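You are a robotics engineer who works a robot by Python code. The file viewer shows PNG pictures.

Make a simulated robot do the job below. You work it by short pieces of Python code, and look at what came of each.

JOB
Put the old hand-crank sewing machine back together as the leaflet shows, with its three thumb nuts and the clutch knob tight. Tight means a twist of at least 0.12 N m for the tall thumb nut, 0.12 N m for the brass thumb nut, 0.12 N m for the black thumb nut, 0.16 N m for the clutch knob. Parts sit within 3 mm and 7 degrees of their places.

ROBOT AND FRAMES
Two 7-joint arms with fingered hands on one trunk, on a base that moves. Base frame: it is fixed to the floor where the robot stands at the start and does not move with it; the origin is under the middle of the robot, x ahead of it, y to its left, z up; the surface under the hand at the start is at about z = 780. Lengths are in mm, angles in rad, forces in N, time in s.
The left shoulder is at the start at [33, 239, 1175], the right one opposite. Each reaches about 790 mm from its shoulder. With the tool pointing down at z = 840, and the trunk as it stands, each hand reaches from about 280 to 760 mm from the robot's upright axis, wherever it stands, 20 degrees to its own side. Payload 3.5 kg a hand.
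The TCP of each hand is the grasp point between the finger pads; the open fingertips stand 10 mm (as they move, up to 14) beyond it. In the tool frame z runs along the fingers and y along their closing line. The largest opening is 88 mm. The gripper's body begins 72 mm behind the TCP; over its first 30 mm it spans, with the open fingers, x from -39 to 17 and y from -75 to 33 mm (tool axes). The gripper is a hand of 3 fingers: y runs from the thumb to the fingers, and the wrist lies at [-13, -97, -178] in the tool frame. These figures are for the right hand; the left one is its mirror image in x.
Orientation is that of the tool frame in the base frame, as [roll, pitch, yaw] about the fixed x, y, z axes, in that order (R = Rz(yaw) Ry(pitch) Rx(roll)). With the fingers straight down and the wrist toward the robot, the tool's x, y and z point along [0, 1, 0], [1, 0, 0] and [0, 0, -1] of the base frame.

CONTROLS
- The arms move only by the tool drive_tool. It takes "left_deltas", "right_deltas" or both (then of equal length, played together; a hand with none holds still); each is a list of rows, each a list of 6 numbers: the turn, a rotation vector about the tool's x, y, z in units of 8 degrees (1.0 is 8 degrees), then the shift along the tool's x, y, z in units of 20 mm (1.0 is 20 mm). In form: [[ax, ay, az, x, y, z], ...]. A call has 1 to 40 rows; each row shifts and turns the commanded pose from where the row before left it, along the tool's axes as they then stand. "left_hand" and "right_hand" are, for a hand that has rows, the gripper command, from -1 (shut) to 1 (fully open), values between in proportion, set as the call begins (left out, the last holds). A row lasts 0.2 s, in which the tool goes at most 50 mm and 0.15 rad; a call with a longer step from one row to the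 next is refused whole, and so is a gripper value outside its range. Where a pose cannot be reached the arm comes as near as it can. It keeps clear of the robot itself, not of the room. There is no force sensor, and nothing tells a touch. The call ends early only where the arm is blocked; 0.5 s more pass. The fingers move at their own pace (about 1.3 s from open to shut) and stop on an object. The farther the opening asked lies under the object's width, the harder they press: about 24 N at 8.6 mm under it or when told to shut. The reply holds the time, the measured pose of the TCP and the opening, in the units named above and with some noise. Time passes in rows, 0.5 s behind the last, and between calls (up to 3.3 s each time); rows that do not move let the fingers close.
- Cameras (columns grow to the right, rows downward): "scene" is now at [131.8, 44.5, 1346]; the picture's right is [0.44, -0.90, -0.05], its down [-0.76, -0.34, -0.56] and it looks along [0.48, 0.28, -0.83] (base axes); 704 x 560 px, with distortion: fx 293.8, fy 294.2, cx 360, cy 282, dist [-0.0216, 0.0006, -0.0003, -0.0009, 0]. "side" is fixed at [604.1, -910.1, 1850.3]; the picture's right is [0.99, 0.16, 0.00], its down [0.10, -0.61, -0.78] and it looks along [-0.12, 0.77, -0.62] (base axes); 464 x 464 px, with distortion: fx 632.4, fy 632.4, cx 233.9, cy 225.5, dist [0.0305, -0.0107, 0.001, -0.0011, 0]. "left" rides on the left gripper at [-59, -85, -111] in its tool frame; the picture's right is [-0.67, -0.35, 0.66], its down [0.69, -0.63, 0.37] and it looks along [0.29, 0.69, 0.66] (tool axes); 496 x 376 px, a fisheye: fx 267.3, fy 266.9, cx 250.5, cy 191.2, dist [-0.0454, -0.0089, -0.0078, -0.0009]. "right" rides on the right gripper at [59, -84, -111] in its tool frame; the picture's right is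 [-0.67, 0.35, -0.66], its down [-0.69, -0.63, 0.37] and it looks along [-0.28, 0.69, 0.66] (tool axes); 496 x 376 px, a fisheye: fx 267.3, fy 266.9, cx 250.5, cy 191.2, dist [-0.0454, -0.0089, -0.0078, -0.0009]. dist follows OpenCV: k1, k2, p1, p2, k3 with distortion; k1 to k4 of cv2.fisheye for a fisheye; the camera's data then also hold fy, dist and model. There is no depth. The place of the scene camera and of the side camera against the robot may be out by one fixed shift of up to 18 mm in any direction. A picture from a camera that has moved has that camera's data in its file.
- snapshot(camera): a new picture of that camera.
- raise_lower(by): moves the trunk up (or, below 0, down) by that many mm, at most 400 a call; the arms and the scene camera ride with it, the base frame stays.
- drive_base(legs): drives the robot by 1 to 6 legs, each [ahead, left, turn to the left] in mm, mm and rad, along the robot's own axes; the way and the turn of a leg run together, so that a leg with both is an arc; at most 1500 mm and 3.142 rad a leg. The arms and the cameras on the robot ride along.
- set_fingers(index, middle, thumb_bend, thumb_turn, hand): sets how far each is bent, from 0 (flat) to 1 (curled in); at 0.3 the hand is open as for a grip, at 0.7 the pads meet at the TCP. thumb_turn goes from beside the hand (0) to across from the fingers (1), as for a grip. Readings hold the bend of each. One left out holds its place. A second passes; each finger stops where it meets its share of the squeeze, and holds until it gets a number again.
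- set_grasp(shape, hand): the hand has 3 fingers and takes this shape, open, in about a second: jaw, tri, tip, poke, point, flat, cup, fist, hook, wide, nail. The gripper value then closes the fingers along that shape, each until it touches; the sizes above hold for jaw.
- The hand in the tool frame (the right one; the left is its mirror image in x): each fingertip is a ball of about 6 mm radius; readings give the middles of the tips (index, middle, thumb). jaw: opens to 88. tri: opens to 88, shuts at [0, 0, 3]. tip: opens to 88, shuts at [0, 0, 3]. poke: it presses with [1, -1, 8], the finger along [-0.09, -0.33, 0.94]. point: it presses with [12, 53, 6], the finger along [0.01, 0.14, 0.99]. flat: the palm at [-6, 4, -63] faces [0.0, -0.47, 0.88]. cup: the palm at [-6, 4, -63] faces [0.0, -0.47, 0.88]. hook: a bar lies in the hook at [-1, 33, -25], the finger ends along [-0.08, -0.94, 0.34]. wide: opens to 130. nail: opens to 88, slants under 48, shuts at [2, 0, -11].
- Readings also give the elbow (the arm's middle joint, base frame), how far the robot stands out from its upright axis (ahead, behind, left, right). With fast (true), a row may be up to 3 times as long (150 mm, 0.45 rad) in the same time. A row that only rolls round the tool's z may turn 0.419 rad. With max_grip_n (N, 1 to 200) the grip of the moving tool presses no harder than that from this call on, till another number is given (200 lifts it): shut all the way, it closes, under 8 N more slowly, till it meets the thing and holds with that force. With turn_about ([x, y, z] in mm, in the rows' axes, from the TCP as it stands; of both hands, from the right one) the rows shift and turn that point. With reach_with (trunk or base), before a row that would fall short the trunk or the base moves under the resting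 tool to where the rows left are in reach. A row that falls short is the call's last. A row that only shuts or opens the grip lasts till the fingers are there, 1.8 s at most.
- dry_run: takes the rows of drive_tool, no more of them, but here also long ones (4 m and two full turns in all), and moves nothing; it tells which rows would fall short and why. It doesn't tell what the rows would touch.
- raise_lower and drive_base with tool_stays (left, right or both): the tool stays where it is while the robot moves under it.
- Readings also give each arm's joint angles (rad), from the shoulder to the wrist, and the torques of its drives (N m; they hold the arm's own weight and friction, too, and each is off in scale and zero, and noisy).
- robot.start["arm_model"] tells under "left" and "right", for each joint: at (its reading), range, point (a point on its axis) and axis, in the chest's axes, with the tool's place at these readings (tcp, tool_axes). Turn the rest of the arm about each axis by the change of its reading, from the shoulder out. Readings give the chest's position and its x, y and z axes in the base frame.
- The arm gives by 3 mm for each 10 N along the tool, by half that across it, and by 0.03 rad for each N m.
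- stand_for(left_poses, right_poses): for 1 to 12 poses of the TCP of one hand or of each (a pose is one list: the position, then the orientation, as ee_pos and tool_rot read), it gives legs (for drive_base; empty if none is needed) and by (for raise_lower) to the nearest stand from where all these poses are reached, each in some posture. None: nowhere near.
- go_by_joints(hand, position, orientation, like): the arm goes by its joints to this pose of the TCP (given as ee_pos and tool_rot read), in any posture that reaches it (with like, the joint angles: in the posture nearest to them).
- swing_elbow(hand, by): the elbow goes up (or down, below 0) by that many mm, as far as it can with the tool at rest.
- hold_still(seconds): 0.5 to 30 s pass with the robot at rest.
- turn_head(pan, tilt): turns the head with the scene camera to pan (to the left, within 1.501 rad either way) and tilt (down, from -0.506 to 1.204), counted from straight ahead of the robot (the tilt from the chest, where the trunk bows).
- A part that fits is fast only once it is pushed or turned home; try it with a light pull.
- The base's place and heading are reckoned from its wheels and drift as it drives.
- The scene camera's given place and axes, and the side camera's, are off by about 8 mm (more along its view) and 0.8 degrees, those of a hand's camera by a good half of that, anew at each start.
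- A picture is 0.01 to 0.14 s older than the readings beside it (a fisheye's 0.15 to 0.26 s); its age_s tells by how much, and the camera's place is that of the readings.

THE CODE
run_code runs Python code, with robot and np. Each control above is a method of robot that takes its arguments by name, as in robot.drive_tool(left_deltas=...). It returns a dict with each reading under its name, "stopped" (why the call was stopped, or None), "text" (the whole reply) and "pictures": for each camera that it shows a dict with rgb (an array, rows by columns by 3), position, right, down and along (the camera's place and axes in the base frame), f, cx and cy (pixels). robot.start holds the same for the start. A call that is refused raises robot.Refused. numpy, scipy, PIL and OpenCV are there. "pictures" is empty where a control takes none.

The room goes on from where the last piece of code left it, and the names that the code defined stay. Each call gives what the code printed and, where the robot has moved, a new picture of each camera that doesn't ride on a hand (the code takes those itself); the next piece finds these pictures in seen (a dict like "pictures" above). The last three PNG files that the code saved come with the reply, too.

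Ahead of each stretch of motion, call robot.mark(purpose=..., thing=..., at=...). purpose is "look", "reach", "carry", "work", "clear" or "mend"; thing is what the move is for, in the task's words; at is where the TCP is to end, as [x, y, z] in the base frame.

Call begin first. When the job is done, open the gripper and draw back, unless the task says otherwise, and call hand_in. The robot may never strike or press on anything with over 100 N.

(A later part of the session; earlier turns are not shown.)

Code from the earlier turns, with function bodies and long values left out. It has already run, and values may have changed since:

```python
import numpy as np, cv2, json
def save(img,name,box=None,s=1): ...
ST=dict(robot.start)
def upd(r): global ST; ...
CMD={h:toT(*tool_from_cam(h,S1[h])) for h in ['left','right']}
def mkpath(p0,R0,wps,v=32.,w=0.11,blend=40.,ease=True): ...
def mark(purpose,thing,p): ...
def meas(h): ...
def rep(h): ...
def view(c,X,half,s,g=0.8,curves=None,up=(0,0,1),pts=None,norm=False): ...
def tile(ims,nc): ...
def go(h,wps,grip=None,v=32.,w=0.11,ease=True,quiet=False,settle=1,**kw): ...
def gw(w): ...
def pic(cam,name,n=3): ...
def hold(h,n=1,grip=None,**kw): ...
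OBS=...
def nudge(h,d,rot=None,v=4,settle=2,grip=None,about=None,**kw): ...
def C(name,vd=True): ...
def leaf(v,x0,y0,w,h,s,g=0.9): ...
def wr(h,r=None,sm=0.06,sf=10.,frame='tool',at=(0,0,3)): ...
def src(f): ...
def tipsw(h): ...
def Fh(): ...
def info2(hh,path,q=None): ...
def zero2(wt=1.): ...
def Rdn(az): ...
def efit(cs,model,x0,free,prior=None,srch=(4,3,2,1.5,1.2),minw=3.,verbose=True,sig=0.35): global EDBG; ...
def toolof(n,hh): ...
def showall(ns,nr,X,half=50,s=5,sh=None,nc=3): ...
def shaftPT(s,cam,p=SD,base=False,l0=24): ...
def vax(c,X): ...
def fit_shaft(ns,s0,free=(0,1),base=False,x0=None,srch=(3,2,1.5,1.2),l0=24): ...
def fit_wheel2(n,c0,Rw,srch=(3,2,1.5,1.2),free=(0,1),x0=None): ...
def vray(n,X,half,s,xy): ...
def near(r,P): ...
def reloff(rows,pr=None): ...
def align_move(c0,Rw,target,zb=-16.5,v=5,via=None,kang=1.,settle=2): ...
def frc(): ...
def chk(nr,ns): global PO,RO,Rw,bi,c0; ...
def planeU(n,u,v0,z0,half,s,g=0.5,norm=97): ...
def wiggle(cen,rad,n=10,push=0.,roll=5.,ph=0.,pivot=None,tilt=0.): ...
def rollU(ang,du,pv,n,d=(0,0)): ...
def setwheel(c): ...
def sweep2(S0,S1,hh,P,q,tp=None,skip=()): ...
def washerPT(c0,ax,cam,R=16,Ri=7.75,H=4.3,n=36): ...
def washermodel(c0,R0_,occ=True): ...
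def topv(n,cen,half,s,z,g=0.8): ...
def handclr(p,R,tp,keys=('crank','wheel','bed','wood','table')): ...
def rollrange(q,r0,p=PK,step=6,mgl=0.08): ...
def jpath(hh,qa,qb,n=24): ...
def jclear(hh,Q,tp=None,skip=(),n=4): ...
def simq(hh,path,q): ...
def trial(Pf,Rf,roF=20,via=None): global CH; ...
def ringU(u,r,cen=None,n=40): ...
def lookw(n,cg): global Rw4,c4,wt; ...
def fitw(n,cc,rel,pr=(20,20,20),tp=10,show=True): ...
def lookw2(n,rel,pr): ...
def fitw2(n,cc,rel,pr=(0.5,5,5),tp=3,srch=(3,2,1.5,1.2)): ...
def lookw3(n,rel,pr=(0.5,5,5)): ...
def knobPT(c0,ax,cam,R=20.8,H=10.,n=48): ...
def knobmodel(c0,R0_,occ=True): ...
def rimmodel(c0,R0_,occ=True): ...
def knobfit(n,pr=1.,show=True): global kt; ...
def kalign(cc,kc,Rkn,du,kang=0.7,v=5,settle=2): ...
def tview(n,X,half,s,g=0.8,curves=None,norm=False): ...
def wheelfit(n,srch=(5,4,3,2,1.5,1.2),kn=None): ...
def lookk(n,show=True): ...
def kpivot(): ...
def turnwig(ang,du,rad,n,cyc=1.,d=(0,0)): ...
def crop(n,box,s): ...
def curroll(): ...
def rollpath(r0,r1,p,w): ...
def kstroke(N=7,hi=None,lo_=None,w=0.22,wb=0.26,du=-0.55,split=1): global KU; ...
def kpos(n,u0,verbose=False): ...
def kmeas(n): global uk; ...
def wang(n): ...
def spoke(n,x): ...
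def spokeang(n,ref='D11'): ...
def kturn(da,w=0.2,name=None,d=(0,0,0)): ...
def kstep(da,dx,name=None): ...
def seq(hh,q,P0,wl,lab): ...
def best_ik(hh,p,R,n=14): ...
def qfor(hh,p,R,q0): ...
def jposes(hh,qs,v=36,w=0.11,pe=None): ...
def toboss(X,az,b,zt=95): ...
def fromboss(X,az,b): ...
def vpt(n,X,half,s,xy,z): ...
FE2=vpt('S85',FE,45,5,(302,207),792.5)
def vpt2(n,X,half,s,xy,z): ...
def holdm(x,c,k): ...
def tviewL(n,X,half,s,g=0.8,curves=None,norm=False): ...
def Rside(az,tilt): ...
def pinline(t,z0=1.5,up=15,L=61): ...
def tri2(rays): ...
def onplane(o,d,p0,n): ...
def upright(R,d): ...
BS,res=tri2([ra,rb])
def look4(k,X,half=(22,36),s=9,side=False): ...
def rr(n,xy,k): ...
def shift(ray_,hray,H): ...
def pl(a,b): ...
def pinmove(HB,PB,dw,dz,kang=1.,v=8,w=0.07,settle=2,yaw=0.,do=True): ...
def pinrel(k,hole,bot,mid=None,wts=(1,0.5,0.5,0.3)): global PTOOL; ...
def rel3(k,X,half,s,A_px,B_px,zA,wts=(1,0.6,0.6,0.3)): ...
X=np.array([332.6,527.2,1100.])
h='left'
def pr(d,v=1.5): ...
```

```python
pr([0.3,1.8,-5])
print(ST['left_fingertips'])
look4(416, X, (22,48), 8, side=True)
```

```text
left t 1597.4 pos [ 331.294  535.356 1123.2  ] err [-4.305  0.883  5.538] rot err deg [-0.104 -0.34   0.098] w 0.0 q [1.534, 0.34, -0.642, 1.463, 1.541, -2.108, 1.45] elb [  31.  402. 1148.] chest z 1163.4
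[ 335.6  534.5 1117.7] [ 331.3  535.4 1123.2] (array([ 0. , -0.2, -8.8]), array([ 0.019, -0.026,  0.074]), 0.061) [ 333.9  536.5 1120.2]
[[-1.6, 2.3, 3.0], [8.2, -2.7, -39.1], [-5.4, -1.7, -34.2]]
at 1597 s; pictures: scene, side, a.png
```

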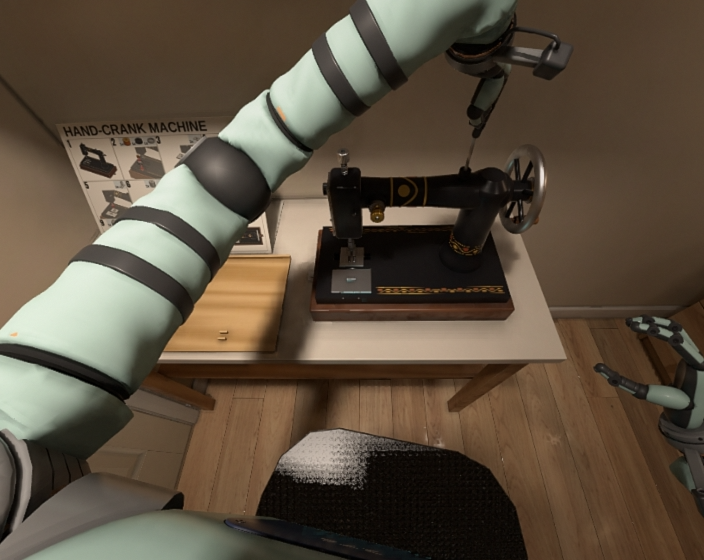

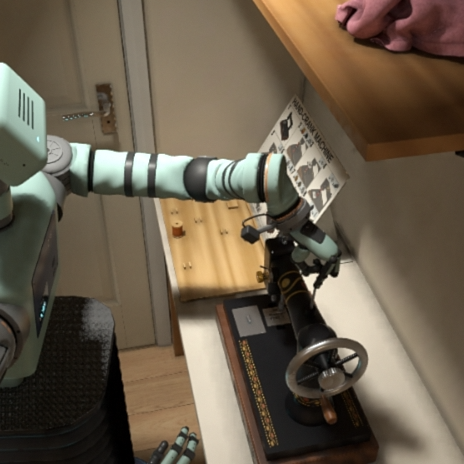

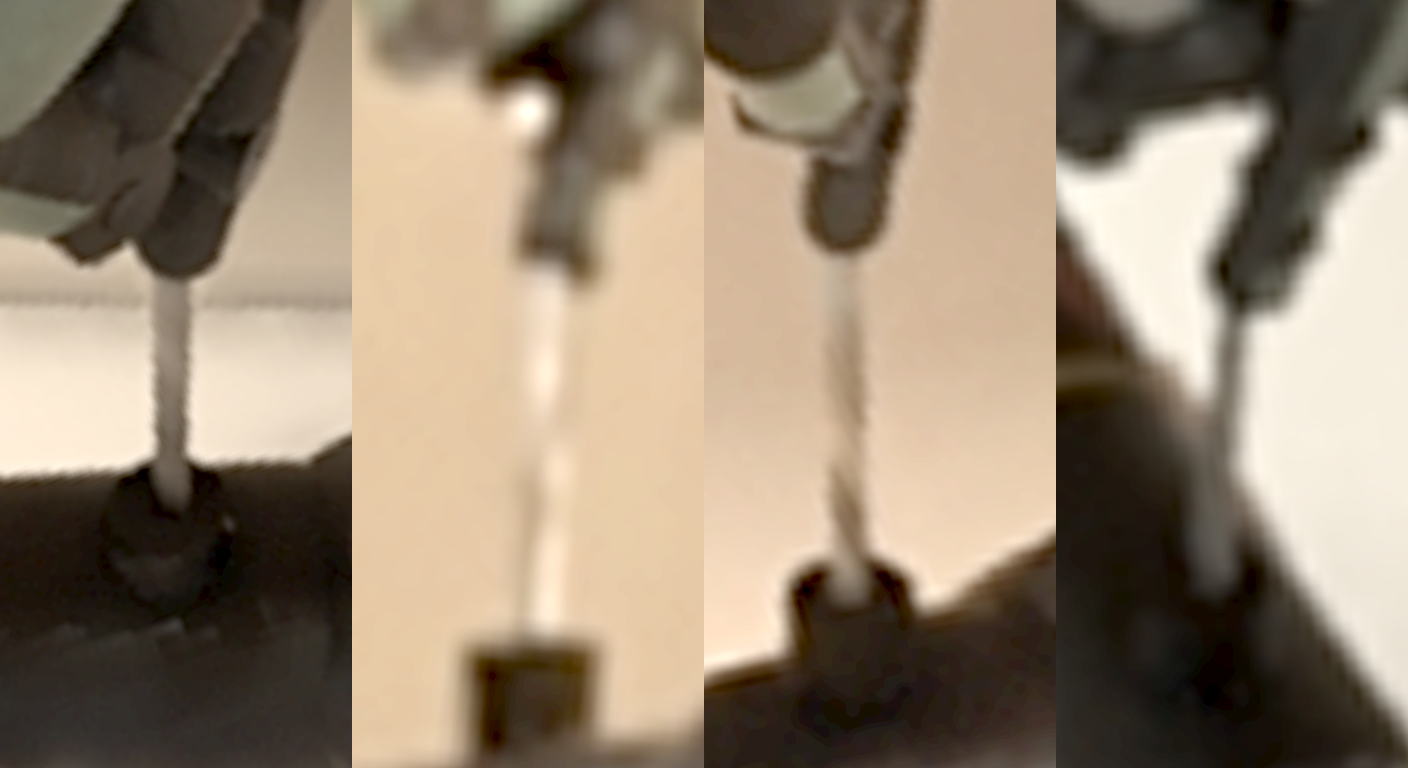

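```python
pr([0,-1.8,-3.5])
print(ST['left_fingertips'])
look4(417, X, (22,48), 8, side=True)
```

```text
left t 1598.6 pos [ 330.582  532.312 1120.9  ] err [-5.017 -0.36   6.738] rot err deg [-0.007 -0.401  0.099] w 0.0 q [1.529, 0.342, -0.646, 1.477, 1.543, -2.112, 1.463] elb [  29.  407. 1146.] chest z 1163.4
[ 335.6  532.7 1114.2] [ 330.6  532.3 1120.9] (array([ -0. ,   1.1, -12.6]), array([ 0.009, -0.023,  0.088]), 0.061) [ 331.3  529.9 1119.6]
[[-1.9, -1.7, 1.3], [8.2, -2.7, -39.1], [-5.4, -1.7, -34.2]]
at 1599 s; pictures: scene, side, a.png
```

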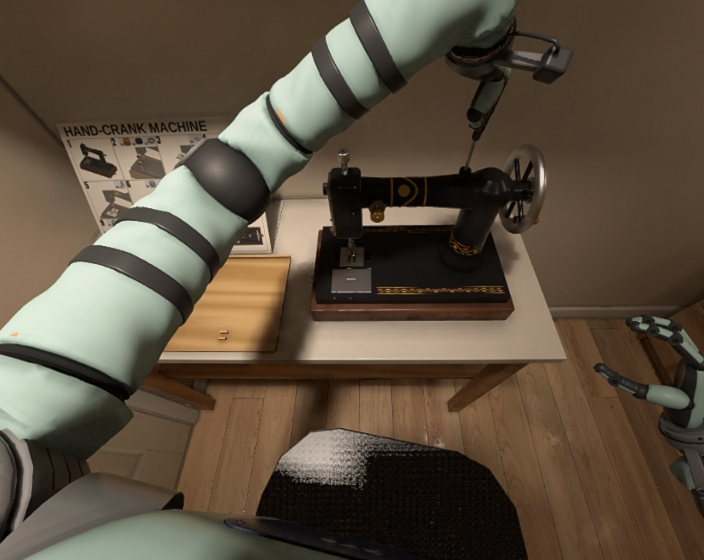

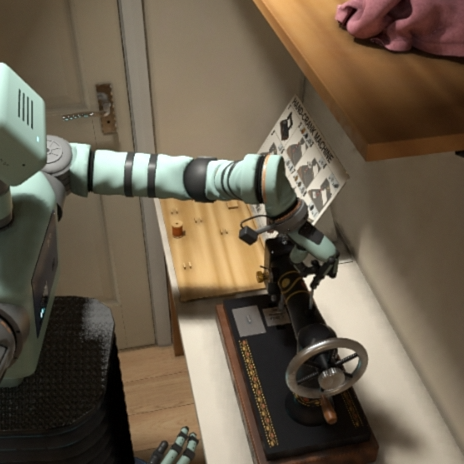

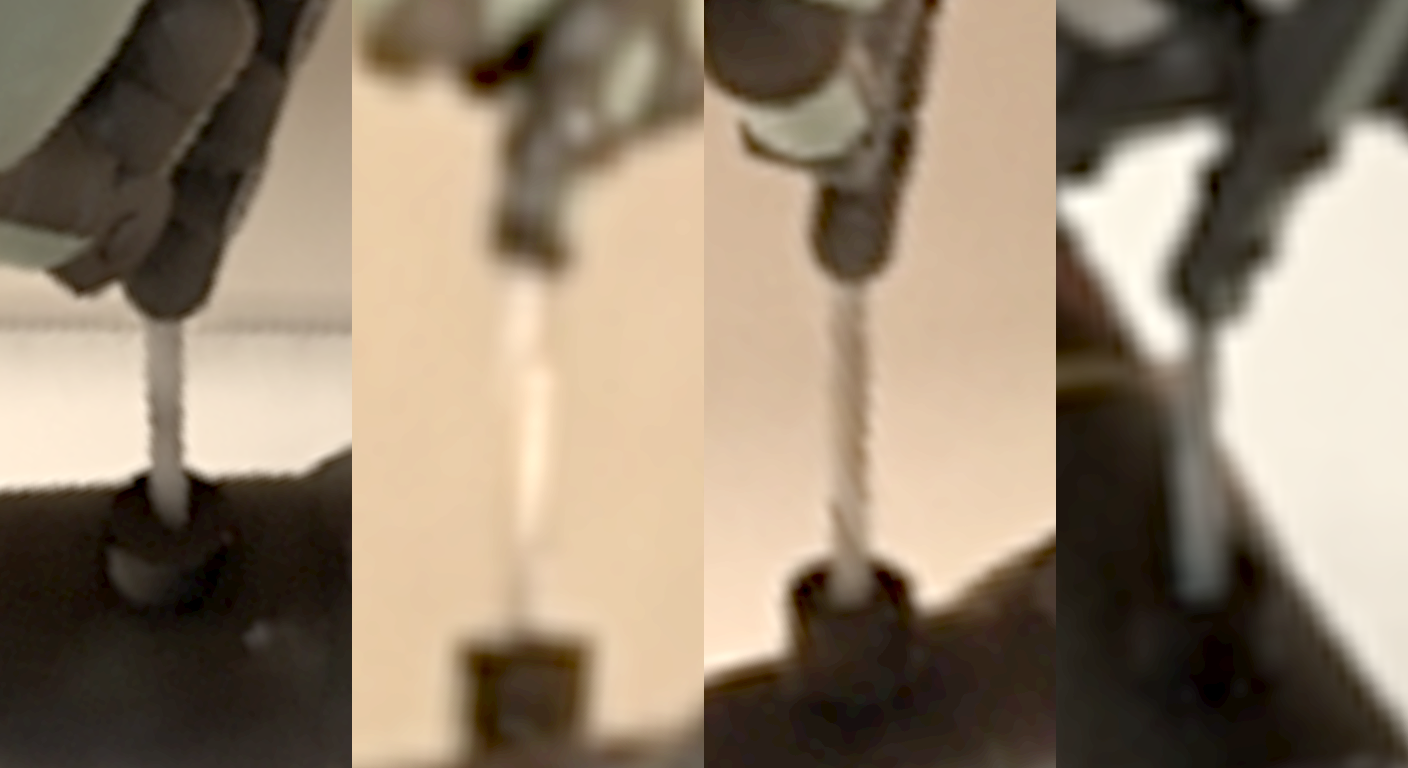

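```python
pr([0.4,0.6,-5])
print(ST['left_fingertips'])
look4(418, X, (22,48), 8, side=True)
```

```text
left t 1600.3 pos [ 332.185  532.887 1120.5  ] err [-3.814 -0.386 11.338] rot err deg [ 0.108 -0.54   0.099] w 0.0 q [1.527, 0.339, -0.644, 1.466, 1.532, -2.1, 1.449] elb [  28.  408. 1146.] chest z 1162.6
[ 336.   533.3 1109.2] [ 332.2  532.9 1120.5] (array([ -0.4,   0.4, -21.2]), array([ 0.004, -0.018,  0.073]), 0.061) [ 333.   530.4 1117.9]
[[-2.0, -1.7, 2.6], [8.2, -2.7, -39.1], [-5.0, -3.3, -33.4]]
at 1600 s; pictures: scene, side, a.png
```

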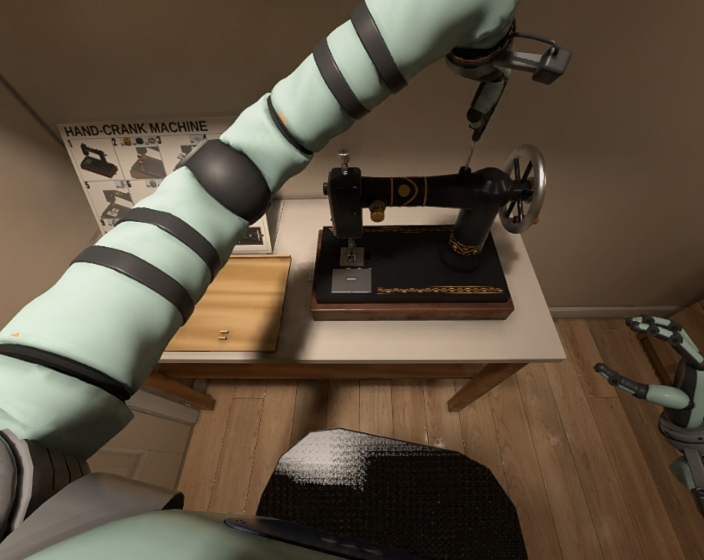

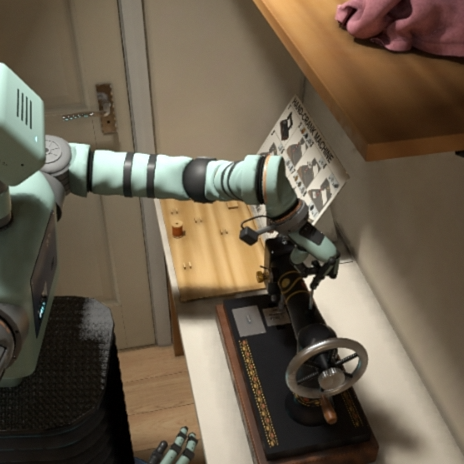

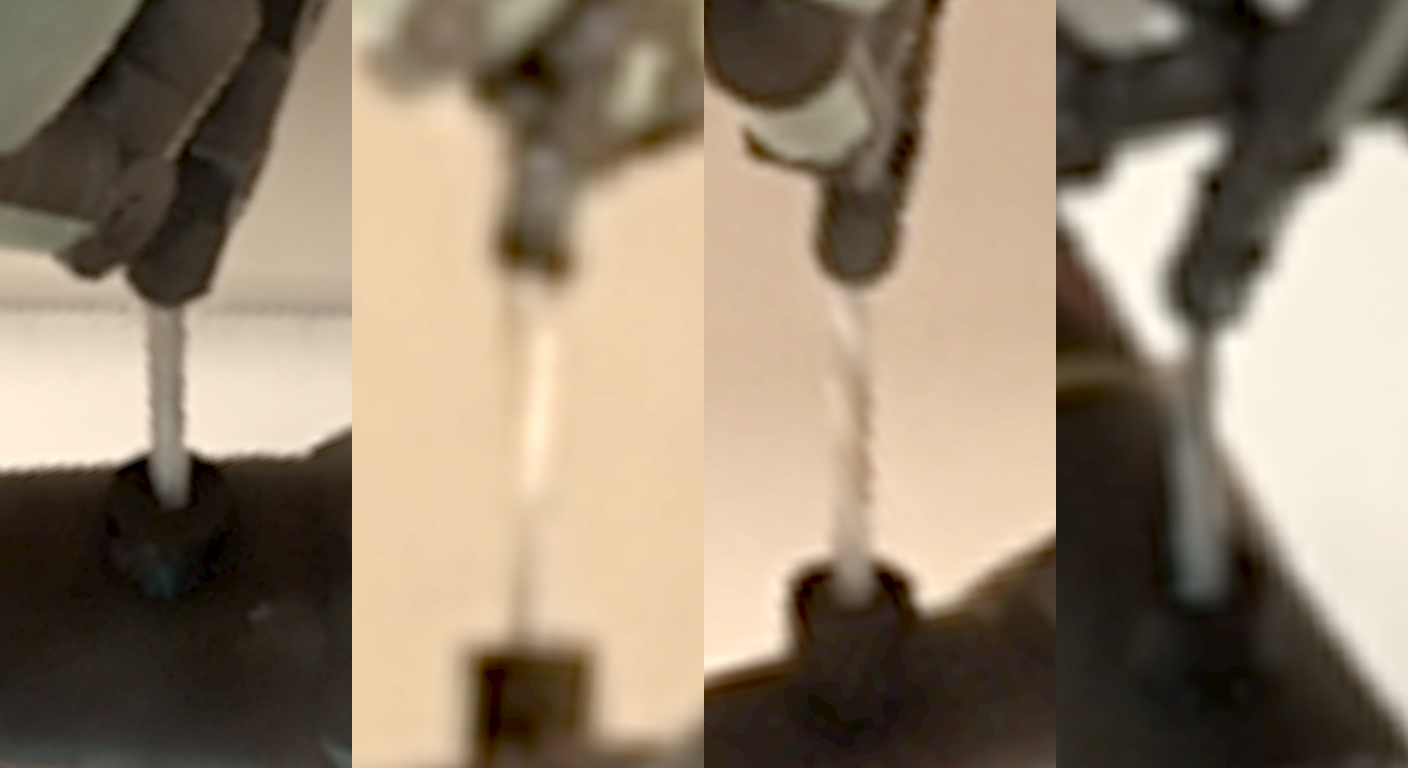

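```python
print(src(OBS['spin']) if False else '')
def vcyl(c,r,z0,z1):
    def f(P):
        dr=np.hypot(P[:,0]-c[0],P[:,1]-c[1])-r; dz=np.maximum(z0-P[:,2],P[:,2]-z1)
        return np.minimum(np.maximum(dr,dz),0)+np.hypot(np.maximum(dr,0),np.maximum(dz,0))
    return f
OBS['spin']=vcyl((333,529),2.5,1060,1114)
q0=np.array(ST['left_joint angles']); print(q0)
p0,R0=CMD[h]
for az in (90,100,110):
    XF=FE2+[0,0,45]
    wps=[(p0+[0,0,45],R0),(np.array([280,540,1178.]),Rdn(61)),(np.array([145,560,1180.]),Rdn(az*0.3+58*0.7)),(np.array([10,555,1120.]),Rdn(az*0.55+58*0.45)),(np.array([-130,515,975.]),Rdn(az*0.8+58*0.2)),(XF+[20,0,25],Rdn(az)),(XF,Rdn(az))]
    path=mkpath(p0,R0,wps,v=32,w=0.11,ease=True); q1=info2(h,path,q0); jclear(h,simq(h,path,q0)[3:],None,n=5)
    pa=mkpath(XF,Rdn(az),[(FE2+[0,0,-8],Rdn(az))],v=10,w=0.1,ease=True); q2=info2(h,pa,q1)
    for b in (45,58):
        pb=mkpath(FE2+[0,0,-8],Rdn(az),toboss(FE2,az,b,zt=60)+[(BS+[0,0,0],Rdn(b))],v=32,w=0.11,ease=True); q3=info2(h,pb,q2); jclear(h,simq(h,pb,q2)[5:],None,skip=('spin','boss'),n=5)
    print()
```

```text
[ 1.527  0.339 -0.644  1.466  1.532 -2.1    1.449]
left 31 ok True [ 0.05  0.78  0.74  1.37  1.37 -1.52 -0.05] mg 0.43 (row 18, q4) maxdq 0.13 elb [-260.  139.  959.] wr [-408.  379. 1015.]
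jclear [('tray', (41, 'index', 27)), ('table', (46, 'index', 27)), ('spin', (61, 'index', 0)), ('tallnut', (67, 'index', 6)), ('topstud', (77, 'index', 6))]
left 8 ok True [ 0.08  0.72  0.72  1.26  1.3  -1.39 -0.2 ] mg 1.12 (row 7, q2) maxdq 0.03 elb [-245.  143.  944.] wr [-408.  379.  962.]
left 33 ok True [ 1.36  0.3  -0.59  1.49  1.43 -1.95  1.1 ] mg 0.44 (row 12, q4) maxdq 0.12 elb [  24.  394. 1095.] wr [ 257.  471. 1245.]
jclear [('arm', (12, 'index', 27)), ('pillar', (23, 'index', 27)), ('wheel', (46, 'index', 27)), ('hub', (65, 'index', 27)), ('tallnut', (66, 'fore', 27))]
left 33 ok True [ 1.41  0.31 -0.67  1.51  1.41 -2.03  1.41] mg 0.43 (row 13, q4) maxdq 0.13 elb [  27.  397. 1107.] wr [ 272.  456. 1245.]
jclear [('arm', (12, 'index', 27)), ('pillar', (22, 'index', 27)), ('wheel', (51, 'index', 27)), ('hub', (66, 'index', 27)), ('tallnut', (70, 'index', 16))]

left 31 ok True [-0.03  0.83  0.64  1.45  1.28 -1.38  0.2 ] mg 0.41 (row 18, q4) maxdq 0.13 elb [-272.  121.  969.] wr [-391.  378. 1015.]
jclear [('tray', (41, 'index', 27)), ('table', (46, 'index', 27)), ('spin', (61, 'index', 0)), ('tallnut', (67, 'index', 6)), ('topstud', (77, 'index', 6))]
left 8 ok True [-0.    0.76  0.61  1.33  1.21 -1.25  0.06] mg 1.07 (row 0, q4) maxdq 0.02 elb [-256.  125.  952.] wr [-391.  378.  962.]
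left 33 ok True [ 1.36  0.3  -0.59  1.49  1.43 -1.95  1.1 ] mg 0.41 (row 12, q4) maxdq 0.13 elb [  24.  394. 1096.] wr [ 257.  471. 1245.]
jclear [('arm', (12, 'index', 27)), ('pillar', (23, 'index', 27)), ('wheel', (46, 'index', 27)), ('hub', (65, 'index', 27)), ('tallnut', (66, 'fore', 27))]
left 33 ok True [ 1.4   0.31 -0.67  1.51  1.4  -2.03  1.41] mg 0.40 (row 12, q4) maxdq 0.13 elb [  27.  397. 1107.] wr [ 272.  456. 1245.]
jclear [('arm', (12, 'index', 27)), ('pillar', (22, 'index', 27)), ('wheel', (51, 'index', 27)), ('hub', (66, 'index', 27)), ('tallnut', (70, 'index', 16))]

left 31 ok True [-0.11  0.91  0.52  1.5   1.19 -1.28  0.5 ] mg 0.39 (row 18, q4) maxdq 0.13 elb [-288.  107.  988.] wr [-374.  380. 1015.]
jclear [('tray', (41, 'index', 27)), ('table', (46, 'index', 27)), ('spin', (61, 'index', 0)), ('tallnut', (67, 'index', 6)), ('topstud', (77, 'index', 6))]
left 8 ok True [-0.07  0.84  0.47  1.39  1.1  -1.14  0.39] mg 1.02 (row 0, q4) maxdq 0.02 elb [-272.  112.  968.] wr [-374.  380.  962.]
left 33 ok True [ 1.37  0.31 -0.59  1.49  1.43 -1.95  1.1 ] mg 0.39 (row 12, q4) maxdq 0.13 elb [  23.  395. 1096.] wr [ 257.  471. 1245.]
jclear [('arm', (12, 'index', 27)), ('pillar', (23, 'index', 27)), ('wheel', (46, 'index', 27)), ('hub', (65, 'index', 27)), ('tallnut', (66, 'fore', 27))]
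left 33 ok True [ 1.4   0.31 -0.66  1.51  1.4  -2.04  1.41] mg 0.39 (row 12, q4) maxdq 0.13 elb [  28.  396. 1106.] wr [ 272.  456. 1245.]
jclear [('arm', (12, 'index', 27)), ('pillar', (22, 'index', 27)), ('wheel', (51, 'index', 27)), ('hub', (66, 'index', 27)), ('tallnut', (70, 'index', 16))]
at 1600 s; pictures: none, as the robot has not moved
```

```python
az=100; XF=FE2+[0,-2,45]
mark('reach','red felt',XF)
p0,R0=CMD[h]
wps=[(p0+[0,0,45],R0),(np.array([280,540,1178.]),Rdn(61)),(np.array([145,560,1180.]),Rdn(az*0.3+58*0.7)),(np.array([10,555,1120.]),Rdn(az*0.55+58*0.45)),(np.array([-130,515,975.]),Rdn(az*0.8+58*0.2)),(XF+[20,0,25],Rdn(az)),(XF,Rdn(az))]
go(h,wps,v=32,w=0.11)
upd(robot.set_grasp(shape='nail',hand='left')); rep(h); print(ST['left_fingertips'])
pic('left','L420',5); pic('scene','S420',6); pic('right','R420',8); pic('side','D420',8)
save(tile([C('L420')['rgb'],topv('L420',FE2,60,4,792.5),topv('S420',FE2,60,4,792.5)],3),'a.png')
save(tile([view(n,X,(22,48),8,norm=99.7,g=0.6) for n in ['R420','S420','D420']],3),'b.png')
```

```text
left t 1607.7 pos [-398.236  474.635  837.9  ] err [-3.211  0.819  0.4  ] rot err deg [-0.183 -0.149  0.21 ] w 0.0 q [-0.035, 0.819, 0.667, 1.459, 1.286, -1.408, 0.197] elb [-273.  125.  967.] chest z 1164.7
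left t 1608.6 pos [-398.236  474.635  837.9  ] err [-3.211  0.819  0.4  ] rot err deg [-0.183 -0.149  0.21 ] w 82.0 q [-0.035, 0.819, 0.667, 1.459, 1.286, -1.408, 0.197] elb [-273.  125.  967.] chest z 1164.7
[[0.0, 47.7, 1.9], [8.2, -2.7, -39.1], [-0.5, -46.7, 2.3]]
at 1609 s; pictures: scene, side, a.png, b.png
```

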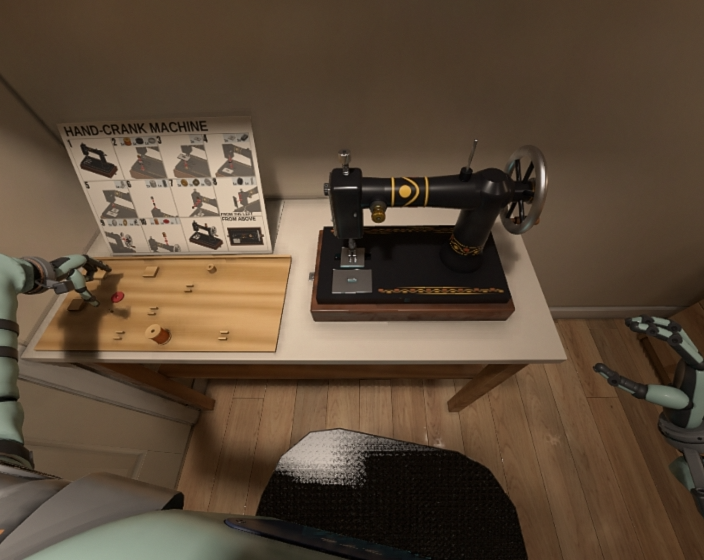

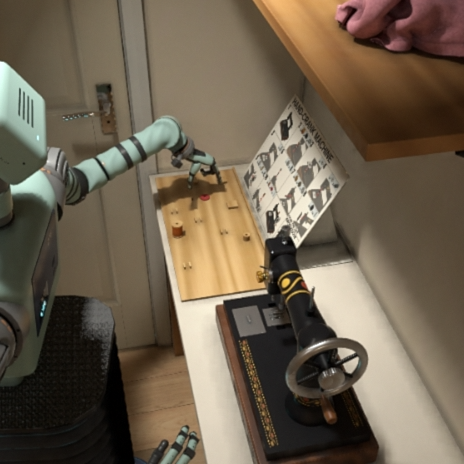

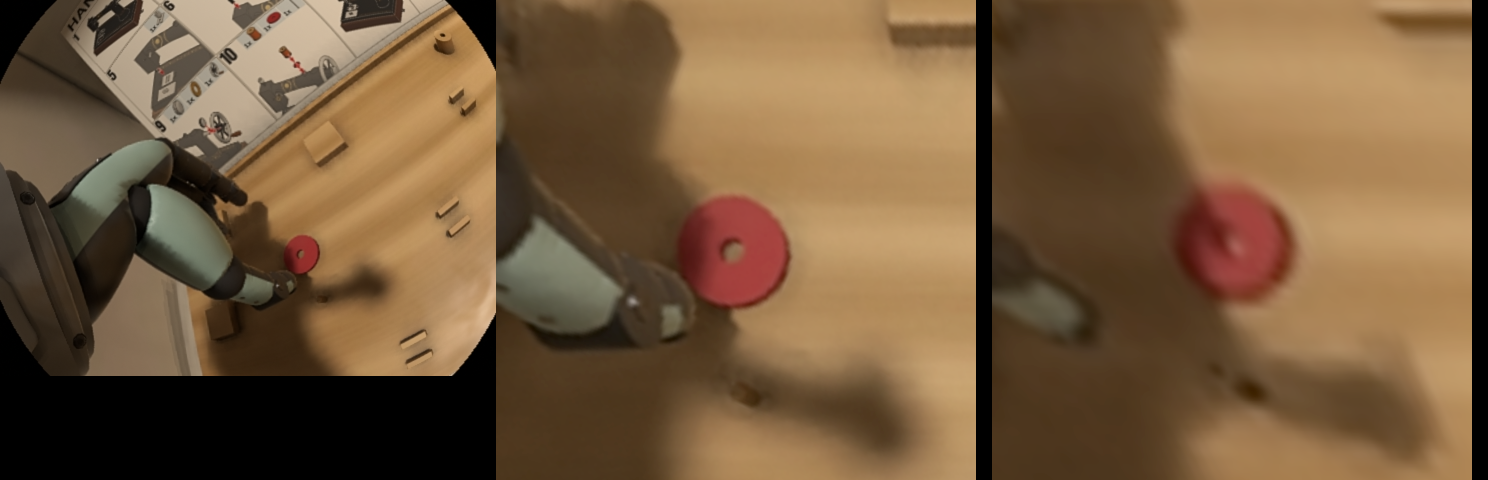

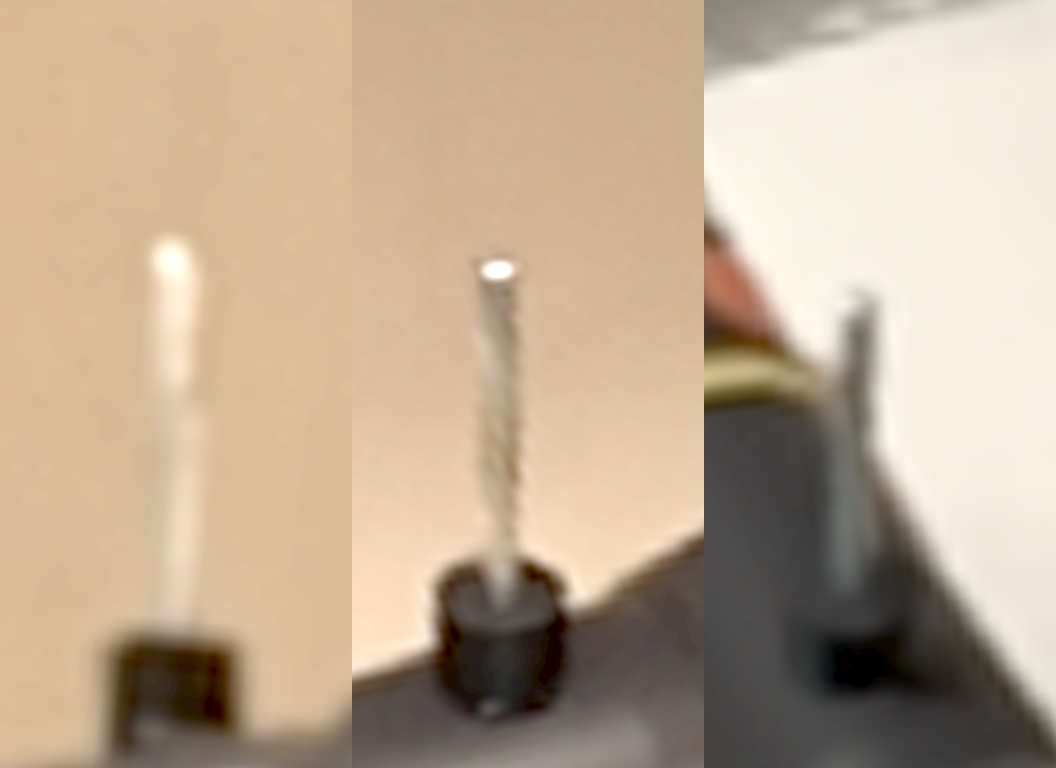

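```python
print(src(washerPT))
c0=np.array([-395.5,473.1,790.])
m=washermodel(c0,np.eye(3),occ=True)
for z in (0,):
    x=efit([C('L420')],m,[0,0,z,0,0,13.8,3,3.],[0,1,5,6,7],prior=[5,5,1,1,1,1,1,2])
P,T,w=m(x,C('L420'),0)
save(tile([view('L420',c0,22,14,g=0.9),view('L420',c0,22,14,g=0.9,curves=[P[::3]])],2),'a.png')
print(C('L420')['position'])
```

```text
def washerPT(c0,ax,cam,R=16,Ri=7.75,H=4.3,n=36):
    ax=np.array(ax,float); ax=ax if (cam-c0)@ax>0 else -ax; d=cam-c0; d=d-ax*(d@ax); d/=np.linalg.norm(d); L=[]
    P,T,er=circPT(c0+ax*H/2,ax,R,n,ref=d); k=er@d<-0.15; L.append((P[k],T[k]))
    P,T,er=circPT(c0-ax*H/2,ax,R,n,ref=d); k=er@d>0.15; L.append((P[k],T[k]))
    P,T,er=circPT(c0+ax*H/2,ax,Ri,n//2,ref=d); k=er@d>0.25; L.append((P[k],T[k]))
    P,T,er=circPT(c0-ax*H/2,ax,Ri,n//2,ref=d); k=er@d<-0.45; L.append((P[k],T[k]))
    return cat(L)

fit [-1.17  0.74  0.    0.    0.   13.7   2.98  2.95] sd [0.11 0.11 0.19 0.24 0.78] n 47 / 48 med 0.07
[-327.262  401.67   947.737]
at 1609 s; pictures: a.png
```

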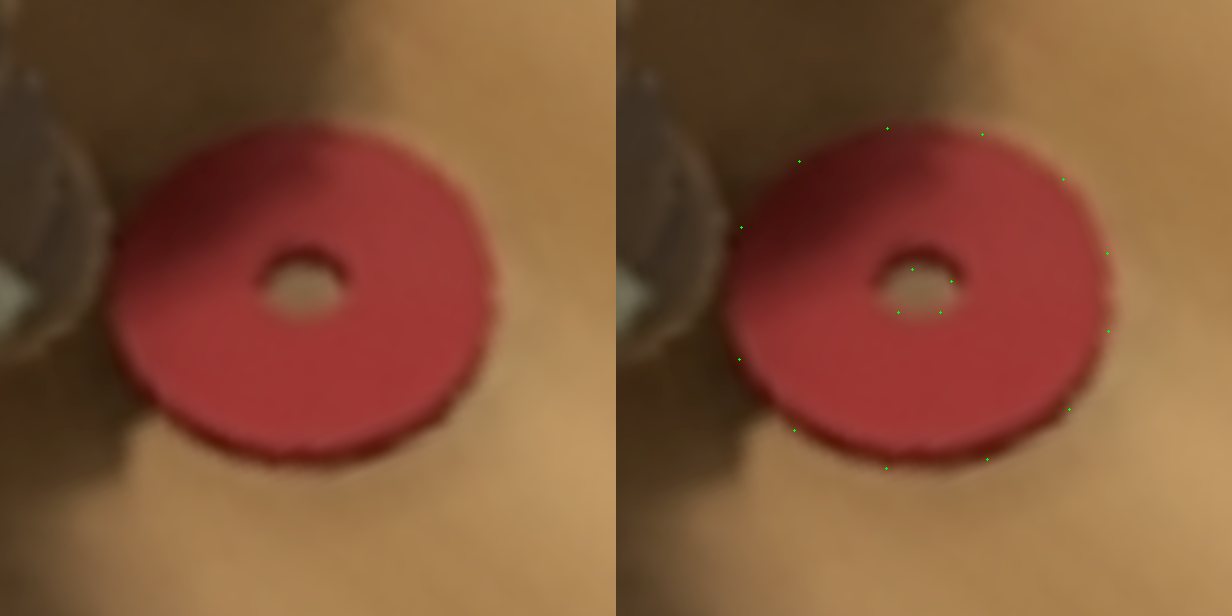

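```python
FE3=np.array([-397.1,474.3,789.]); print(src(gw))
R=Rdn(az); tgt=FE3-R@np.array([-1.3,0,0]); tgt[2]=797
mark('reach','red felt',[tgt[0],tgt[1],785])
go(h,[(tgt+[2.5,-0.7,0],R)],grip=gw(38),v=10,settle=4,max_grip_n=5)
print(ST['left_fingertips'],tipsw(h).round(1))
hold(h,1); pic('left','L421',5)
x=efit([C('L421')],washermodel(FE3,np.eye(3),occ=True),[0,0,0,0,0,13.7,3.1,2.9],[0,1,2],prior=[5,5,2,1,1,1,1,2])
p,Rm=toolof('L421','left'); print('felt tool',Rm.T@(FE3+x[:3]-p))
save(tile([view('L421',FE3,36,9,g=0.8),topv('L421',FE3,36,9,790.5)],2),'a.png')
```

```text
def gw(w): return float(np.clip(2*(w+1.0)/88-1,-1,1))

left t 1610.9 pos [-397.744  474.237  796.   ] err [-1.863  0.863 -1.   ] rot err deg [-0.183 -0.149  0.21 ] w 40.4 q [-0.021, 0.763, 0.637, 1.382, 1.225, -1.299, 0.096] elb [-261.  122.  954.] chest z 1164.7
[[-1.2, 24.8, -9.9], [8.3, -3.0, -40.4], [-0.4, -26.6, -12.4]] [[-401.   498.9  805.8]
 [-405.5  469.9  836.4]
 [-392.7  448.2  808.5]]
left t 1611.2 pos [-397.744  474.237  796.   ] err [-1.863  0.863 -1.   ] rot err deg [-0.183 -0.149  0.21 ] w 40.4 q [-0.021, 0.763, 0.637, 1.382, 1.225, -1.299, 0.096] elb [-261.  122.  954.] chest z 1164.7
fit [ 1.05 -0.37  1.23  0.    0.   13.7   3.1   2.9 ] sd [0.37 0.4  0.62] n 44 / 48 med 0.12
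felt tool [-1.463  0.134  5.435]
at 1611 s; pictures: scene, side, a.png
```

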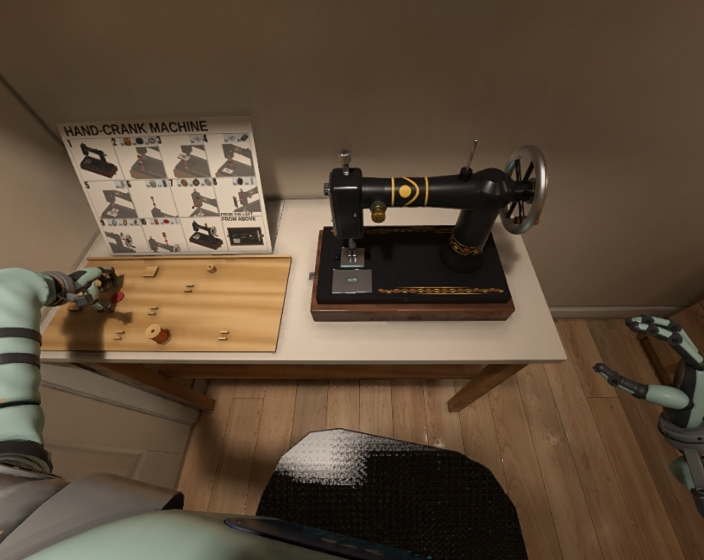

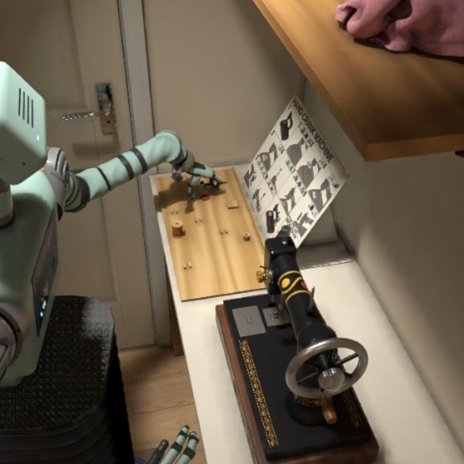

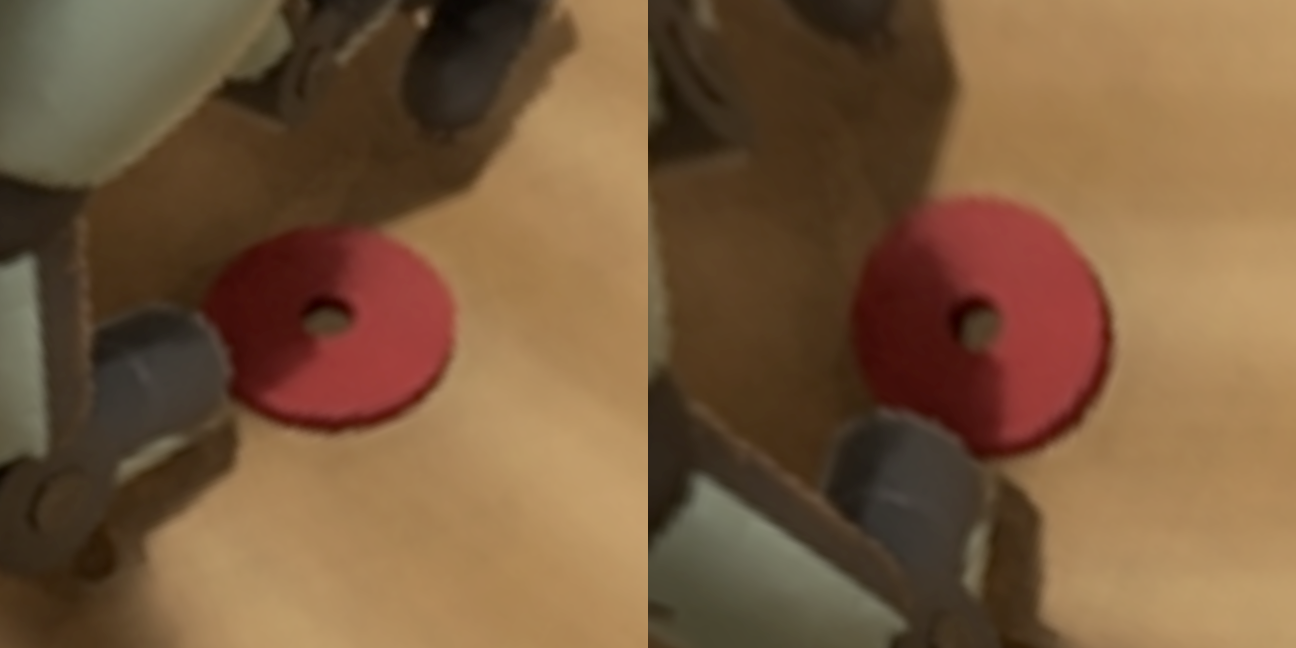

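```python
Pg=np.array([-393,437.5,790.])
cu=[np.array([[-393,437.5,z] for z in (787.5,792.5,797.5,802.5)])]
save(tile([view('L420',Pg,15,16,g=0.7,norm=99.5,pts=cu[0]),view('L421',Pg,15,16,g=0.7,norm=99.5,pts=cu[0]),view('S420',Pg,15,16,g=0.7,norm=99.5,pts=cu[0])],3),'a.png')
```

```text
at 1611 s; pictures: a.png
```

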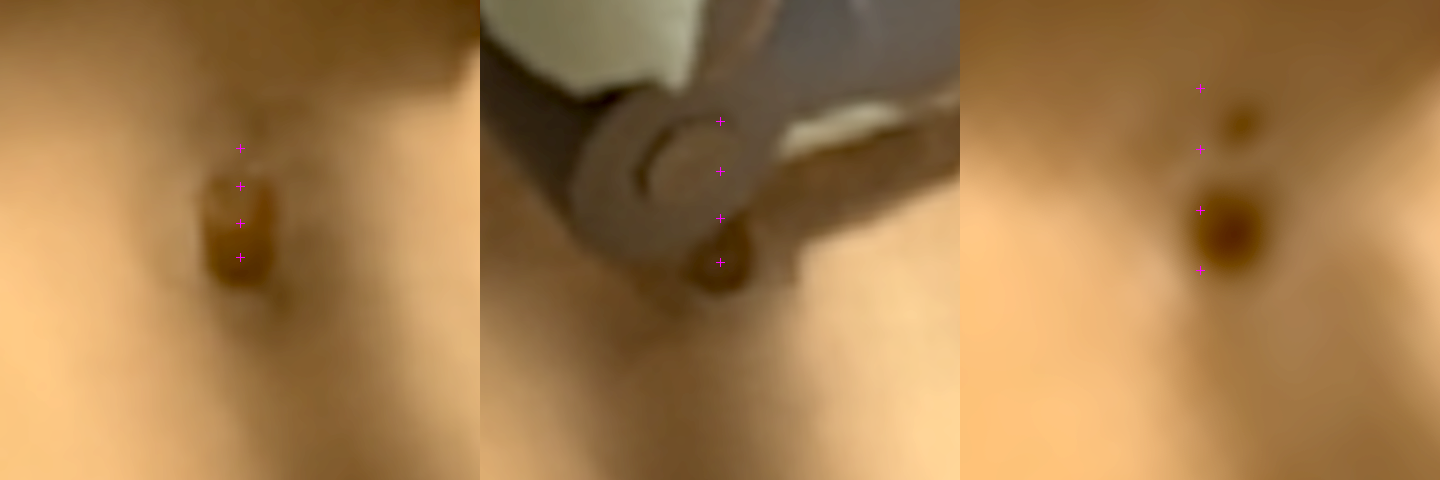

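```python
az=78; pc,Rc=CMD[h]; cen=pc+Rc@np.array([-1.3,0,0]); R=Rdn(az); p1=cen-R@np.array([-1.3,0,0])
q0=np.array(ST['left_joint angles'])
wps=[(p1+[0,0,-3],R)]
info2(h,mkpath(pc,Rc,wps+[(p1+[0,0,-15],R)],v=5,w=0.1,ease=True),q0)
go(h,wps,v=5,w=0.1,settle=3)
zero2(1.)
pic('left','L422',5)
x=efit([C('L422')],washermodel(FE3,np.eye(3),occ=True),[0,0,0,0,0,13.7,3.1,2.9],[0,1,2],prior=[5,5,2,1,1,1,1,2])
p,Rm=toolof('L422','left'); print('felt tool',Rm.T@(FE3+x[:3]-p),ST['left_fingertips'])
save(tile([view('L422',FE3,45,7,g=0.8),topv('L422',FE3,45,7,790.5)],2),'a.png')
```

```text
left 9 ok True [ 0.05  0.82  0.63  1.14  1.54 -1.37 -0.44] mg 1.11 (row 8, q4) maxdq 0.12 elb [-266.  145.  967.] wr [-428.  382.  960.]
left t 1613.1 pos [-398.166  474.822  792.5  ] err [-2.294  0.952 -1.5  ] rot err deg [-0.128 -0.441  0.037] w 40.4 q [0.033, 0.838, 0.634, 1.178, 1.564, -1.4, -0.403] elb [-274.  141.  971.] chest z 1164.7
fit [-0.46 -0.22  1.48  0.    0.   13.7   3.1   2.9 ] sd [0.21 0.55 0.63] n 44 / 48 med 0.07
felt tool [-0.936  1.08   2.054] [[-1.2, 24.8, -9.9], [8.3, -3.0, -40.4], [-0.4, -26.6, -12.4]]
at 1613 s; pictures: scene, side, a.png
```

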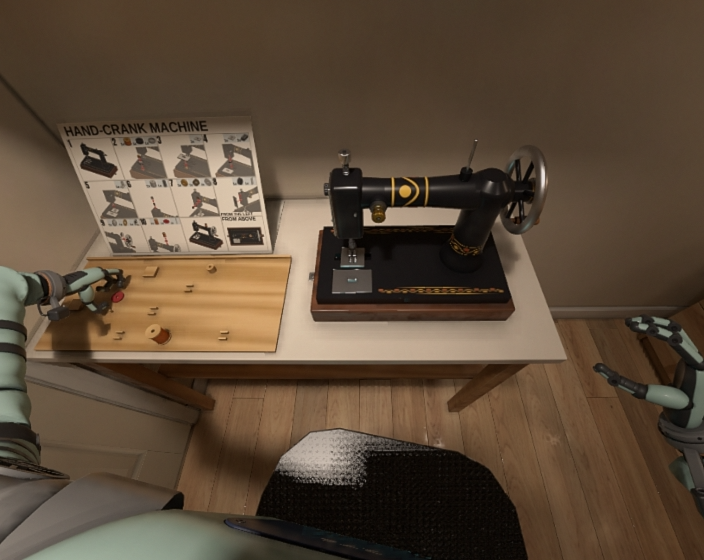

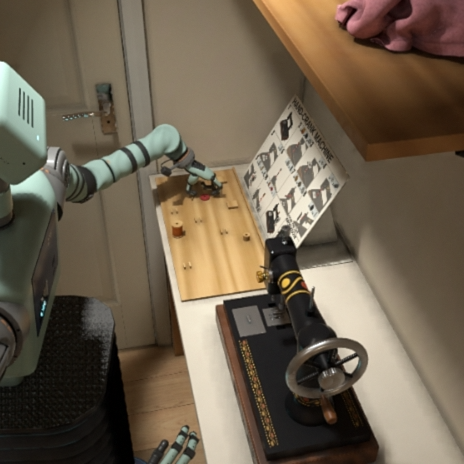

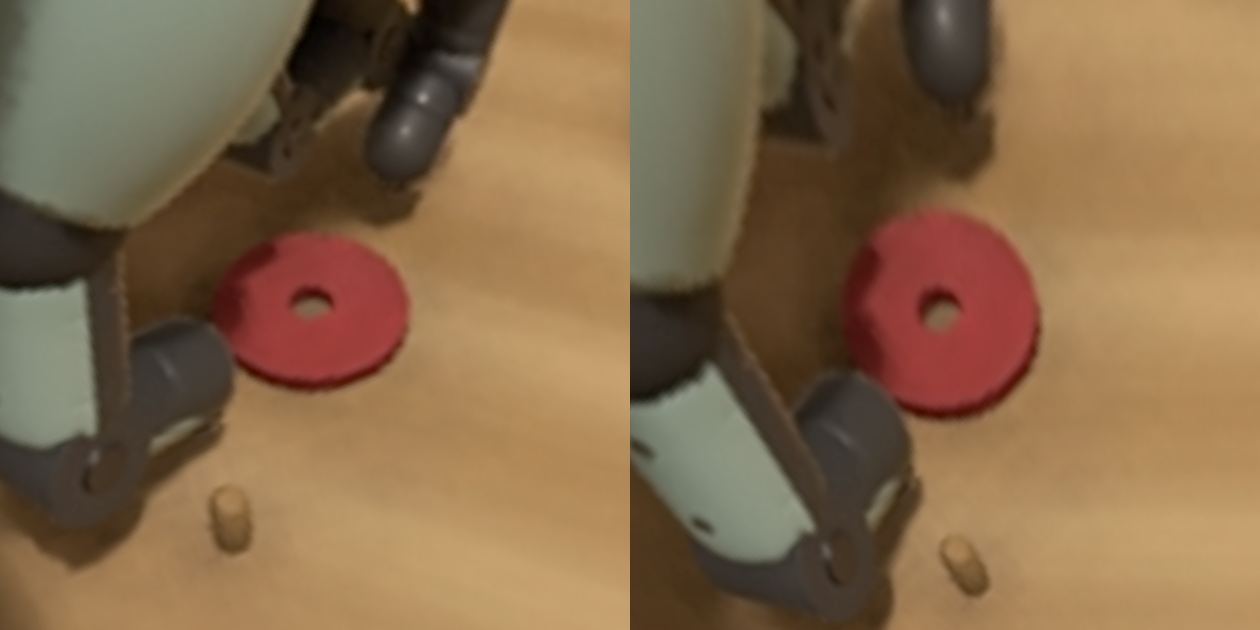

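```python
nudge(h,[0,0,-10.5],v=3,settle=2); print(CMD[h][0],wr(h),ST['left_fingertips'])
pic('left','L423',5)
x=efit([C('L423')],washermodel(FE3,np.eye(3),occ=True),[0,0,0,0,0,13.7,3.1,2.9],[0,1,2],prior=[5,5,2,1,1,1,1,2])
p,Rm=toolof('L423','left'); print('felt tool',Rm.T@(FE3+x[:3]-p))
save(tile([view('L423',FE3,40,8,g=0.8),topv('L423',FE3,40,8,790.5)],2),'a.png')
```

```text
left t 1614.4 pos [-397.451  473.593  784.   ] err [-1.579 -0.277  0.5  ] rot err deg [-0.006 -0.467  0.037] w 41.0 q [0.04, 0.827, 0.63, 1.157, 1.553, -1.382, -0.431] elb [-273.  144.  969.] chest z 1164.7
[-395.872  473.87   783.5  ] (array([ 0.4,  0.7, -0.8]), array([ 0.003,  0.009, -0.028]), 0.057) [[-0.2, 24.4, -10.2], [8.3, -3.0, -40.4], [-0.4, -26.6, -12.4]]
fit [ 0.86  0.04  0.5   0.    0.   13.7   3.1   2.9 ] sd [0.21 0.56 0.62] n 43 / 48 med 0.13
felt tool [-0.818  0.748 -6.571]
at 1614 s; pictures: scene, side, a.png
```

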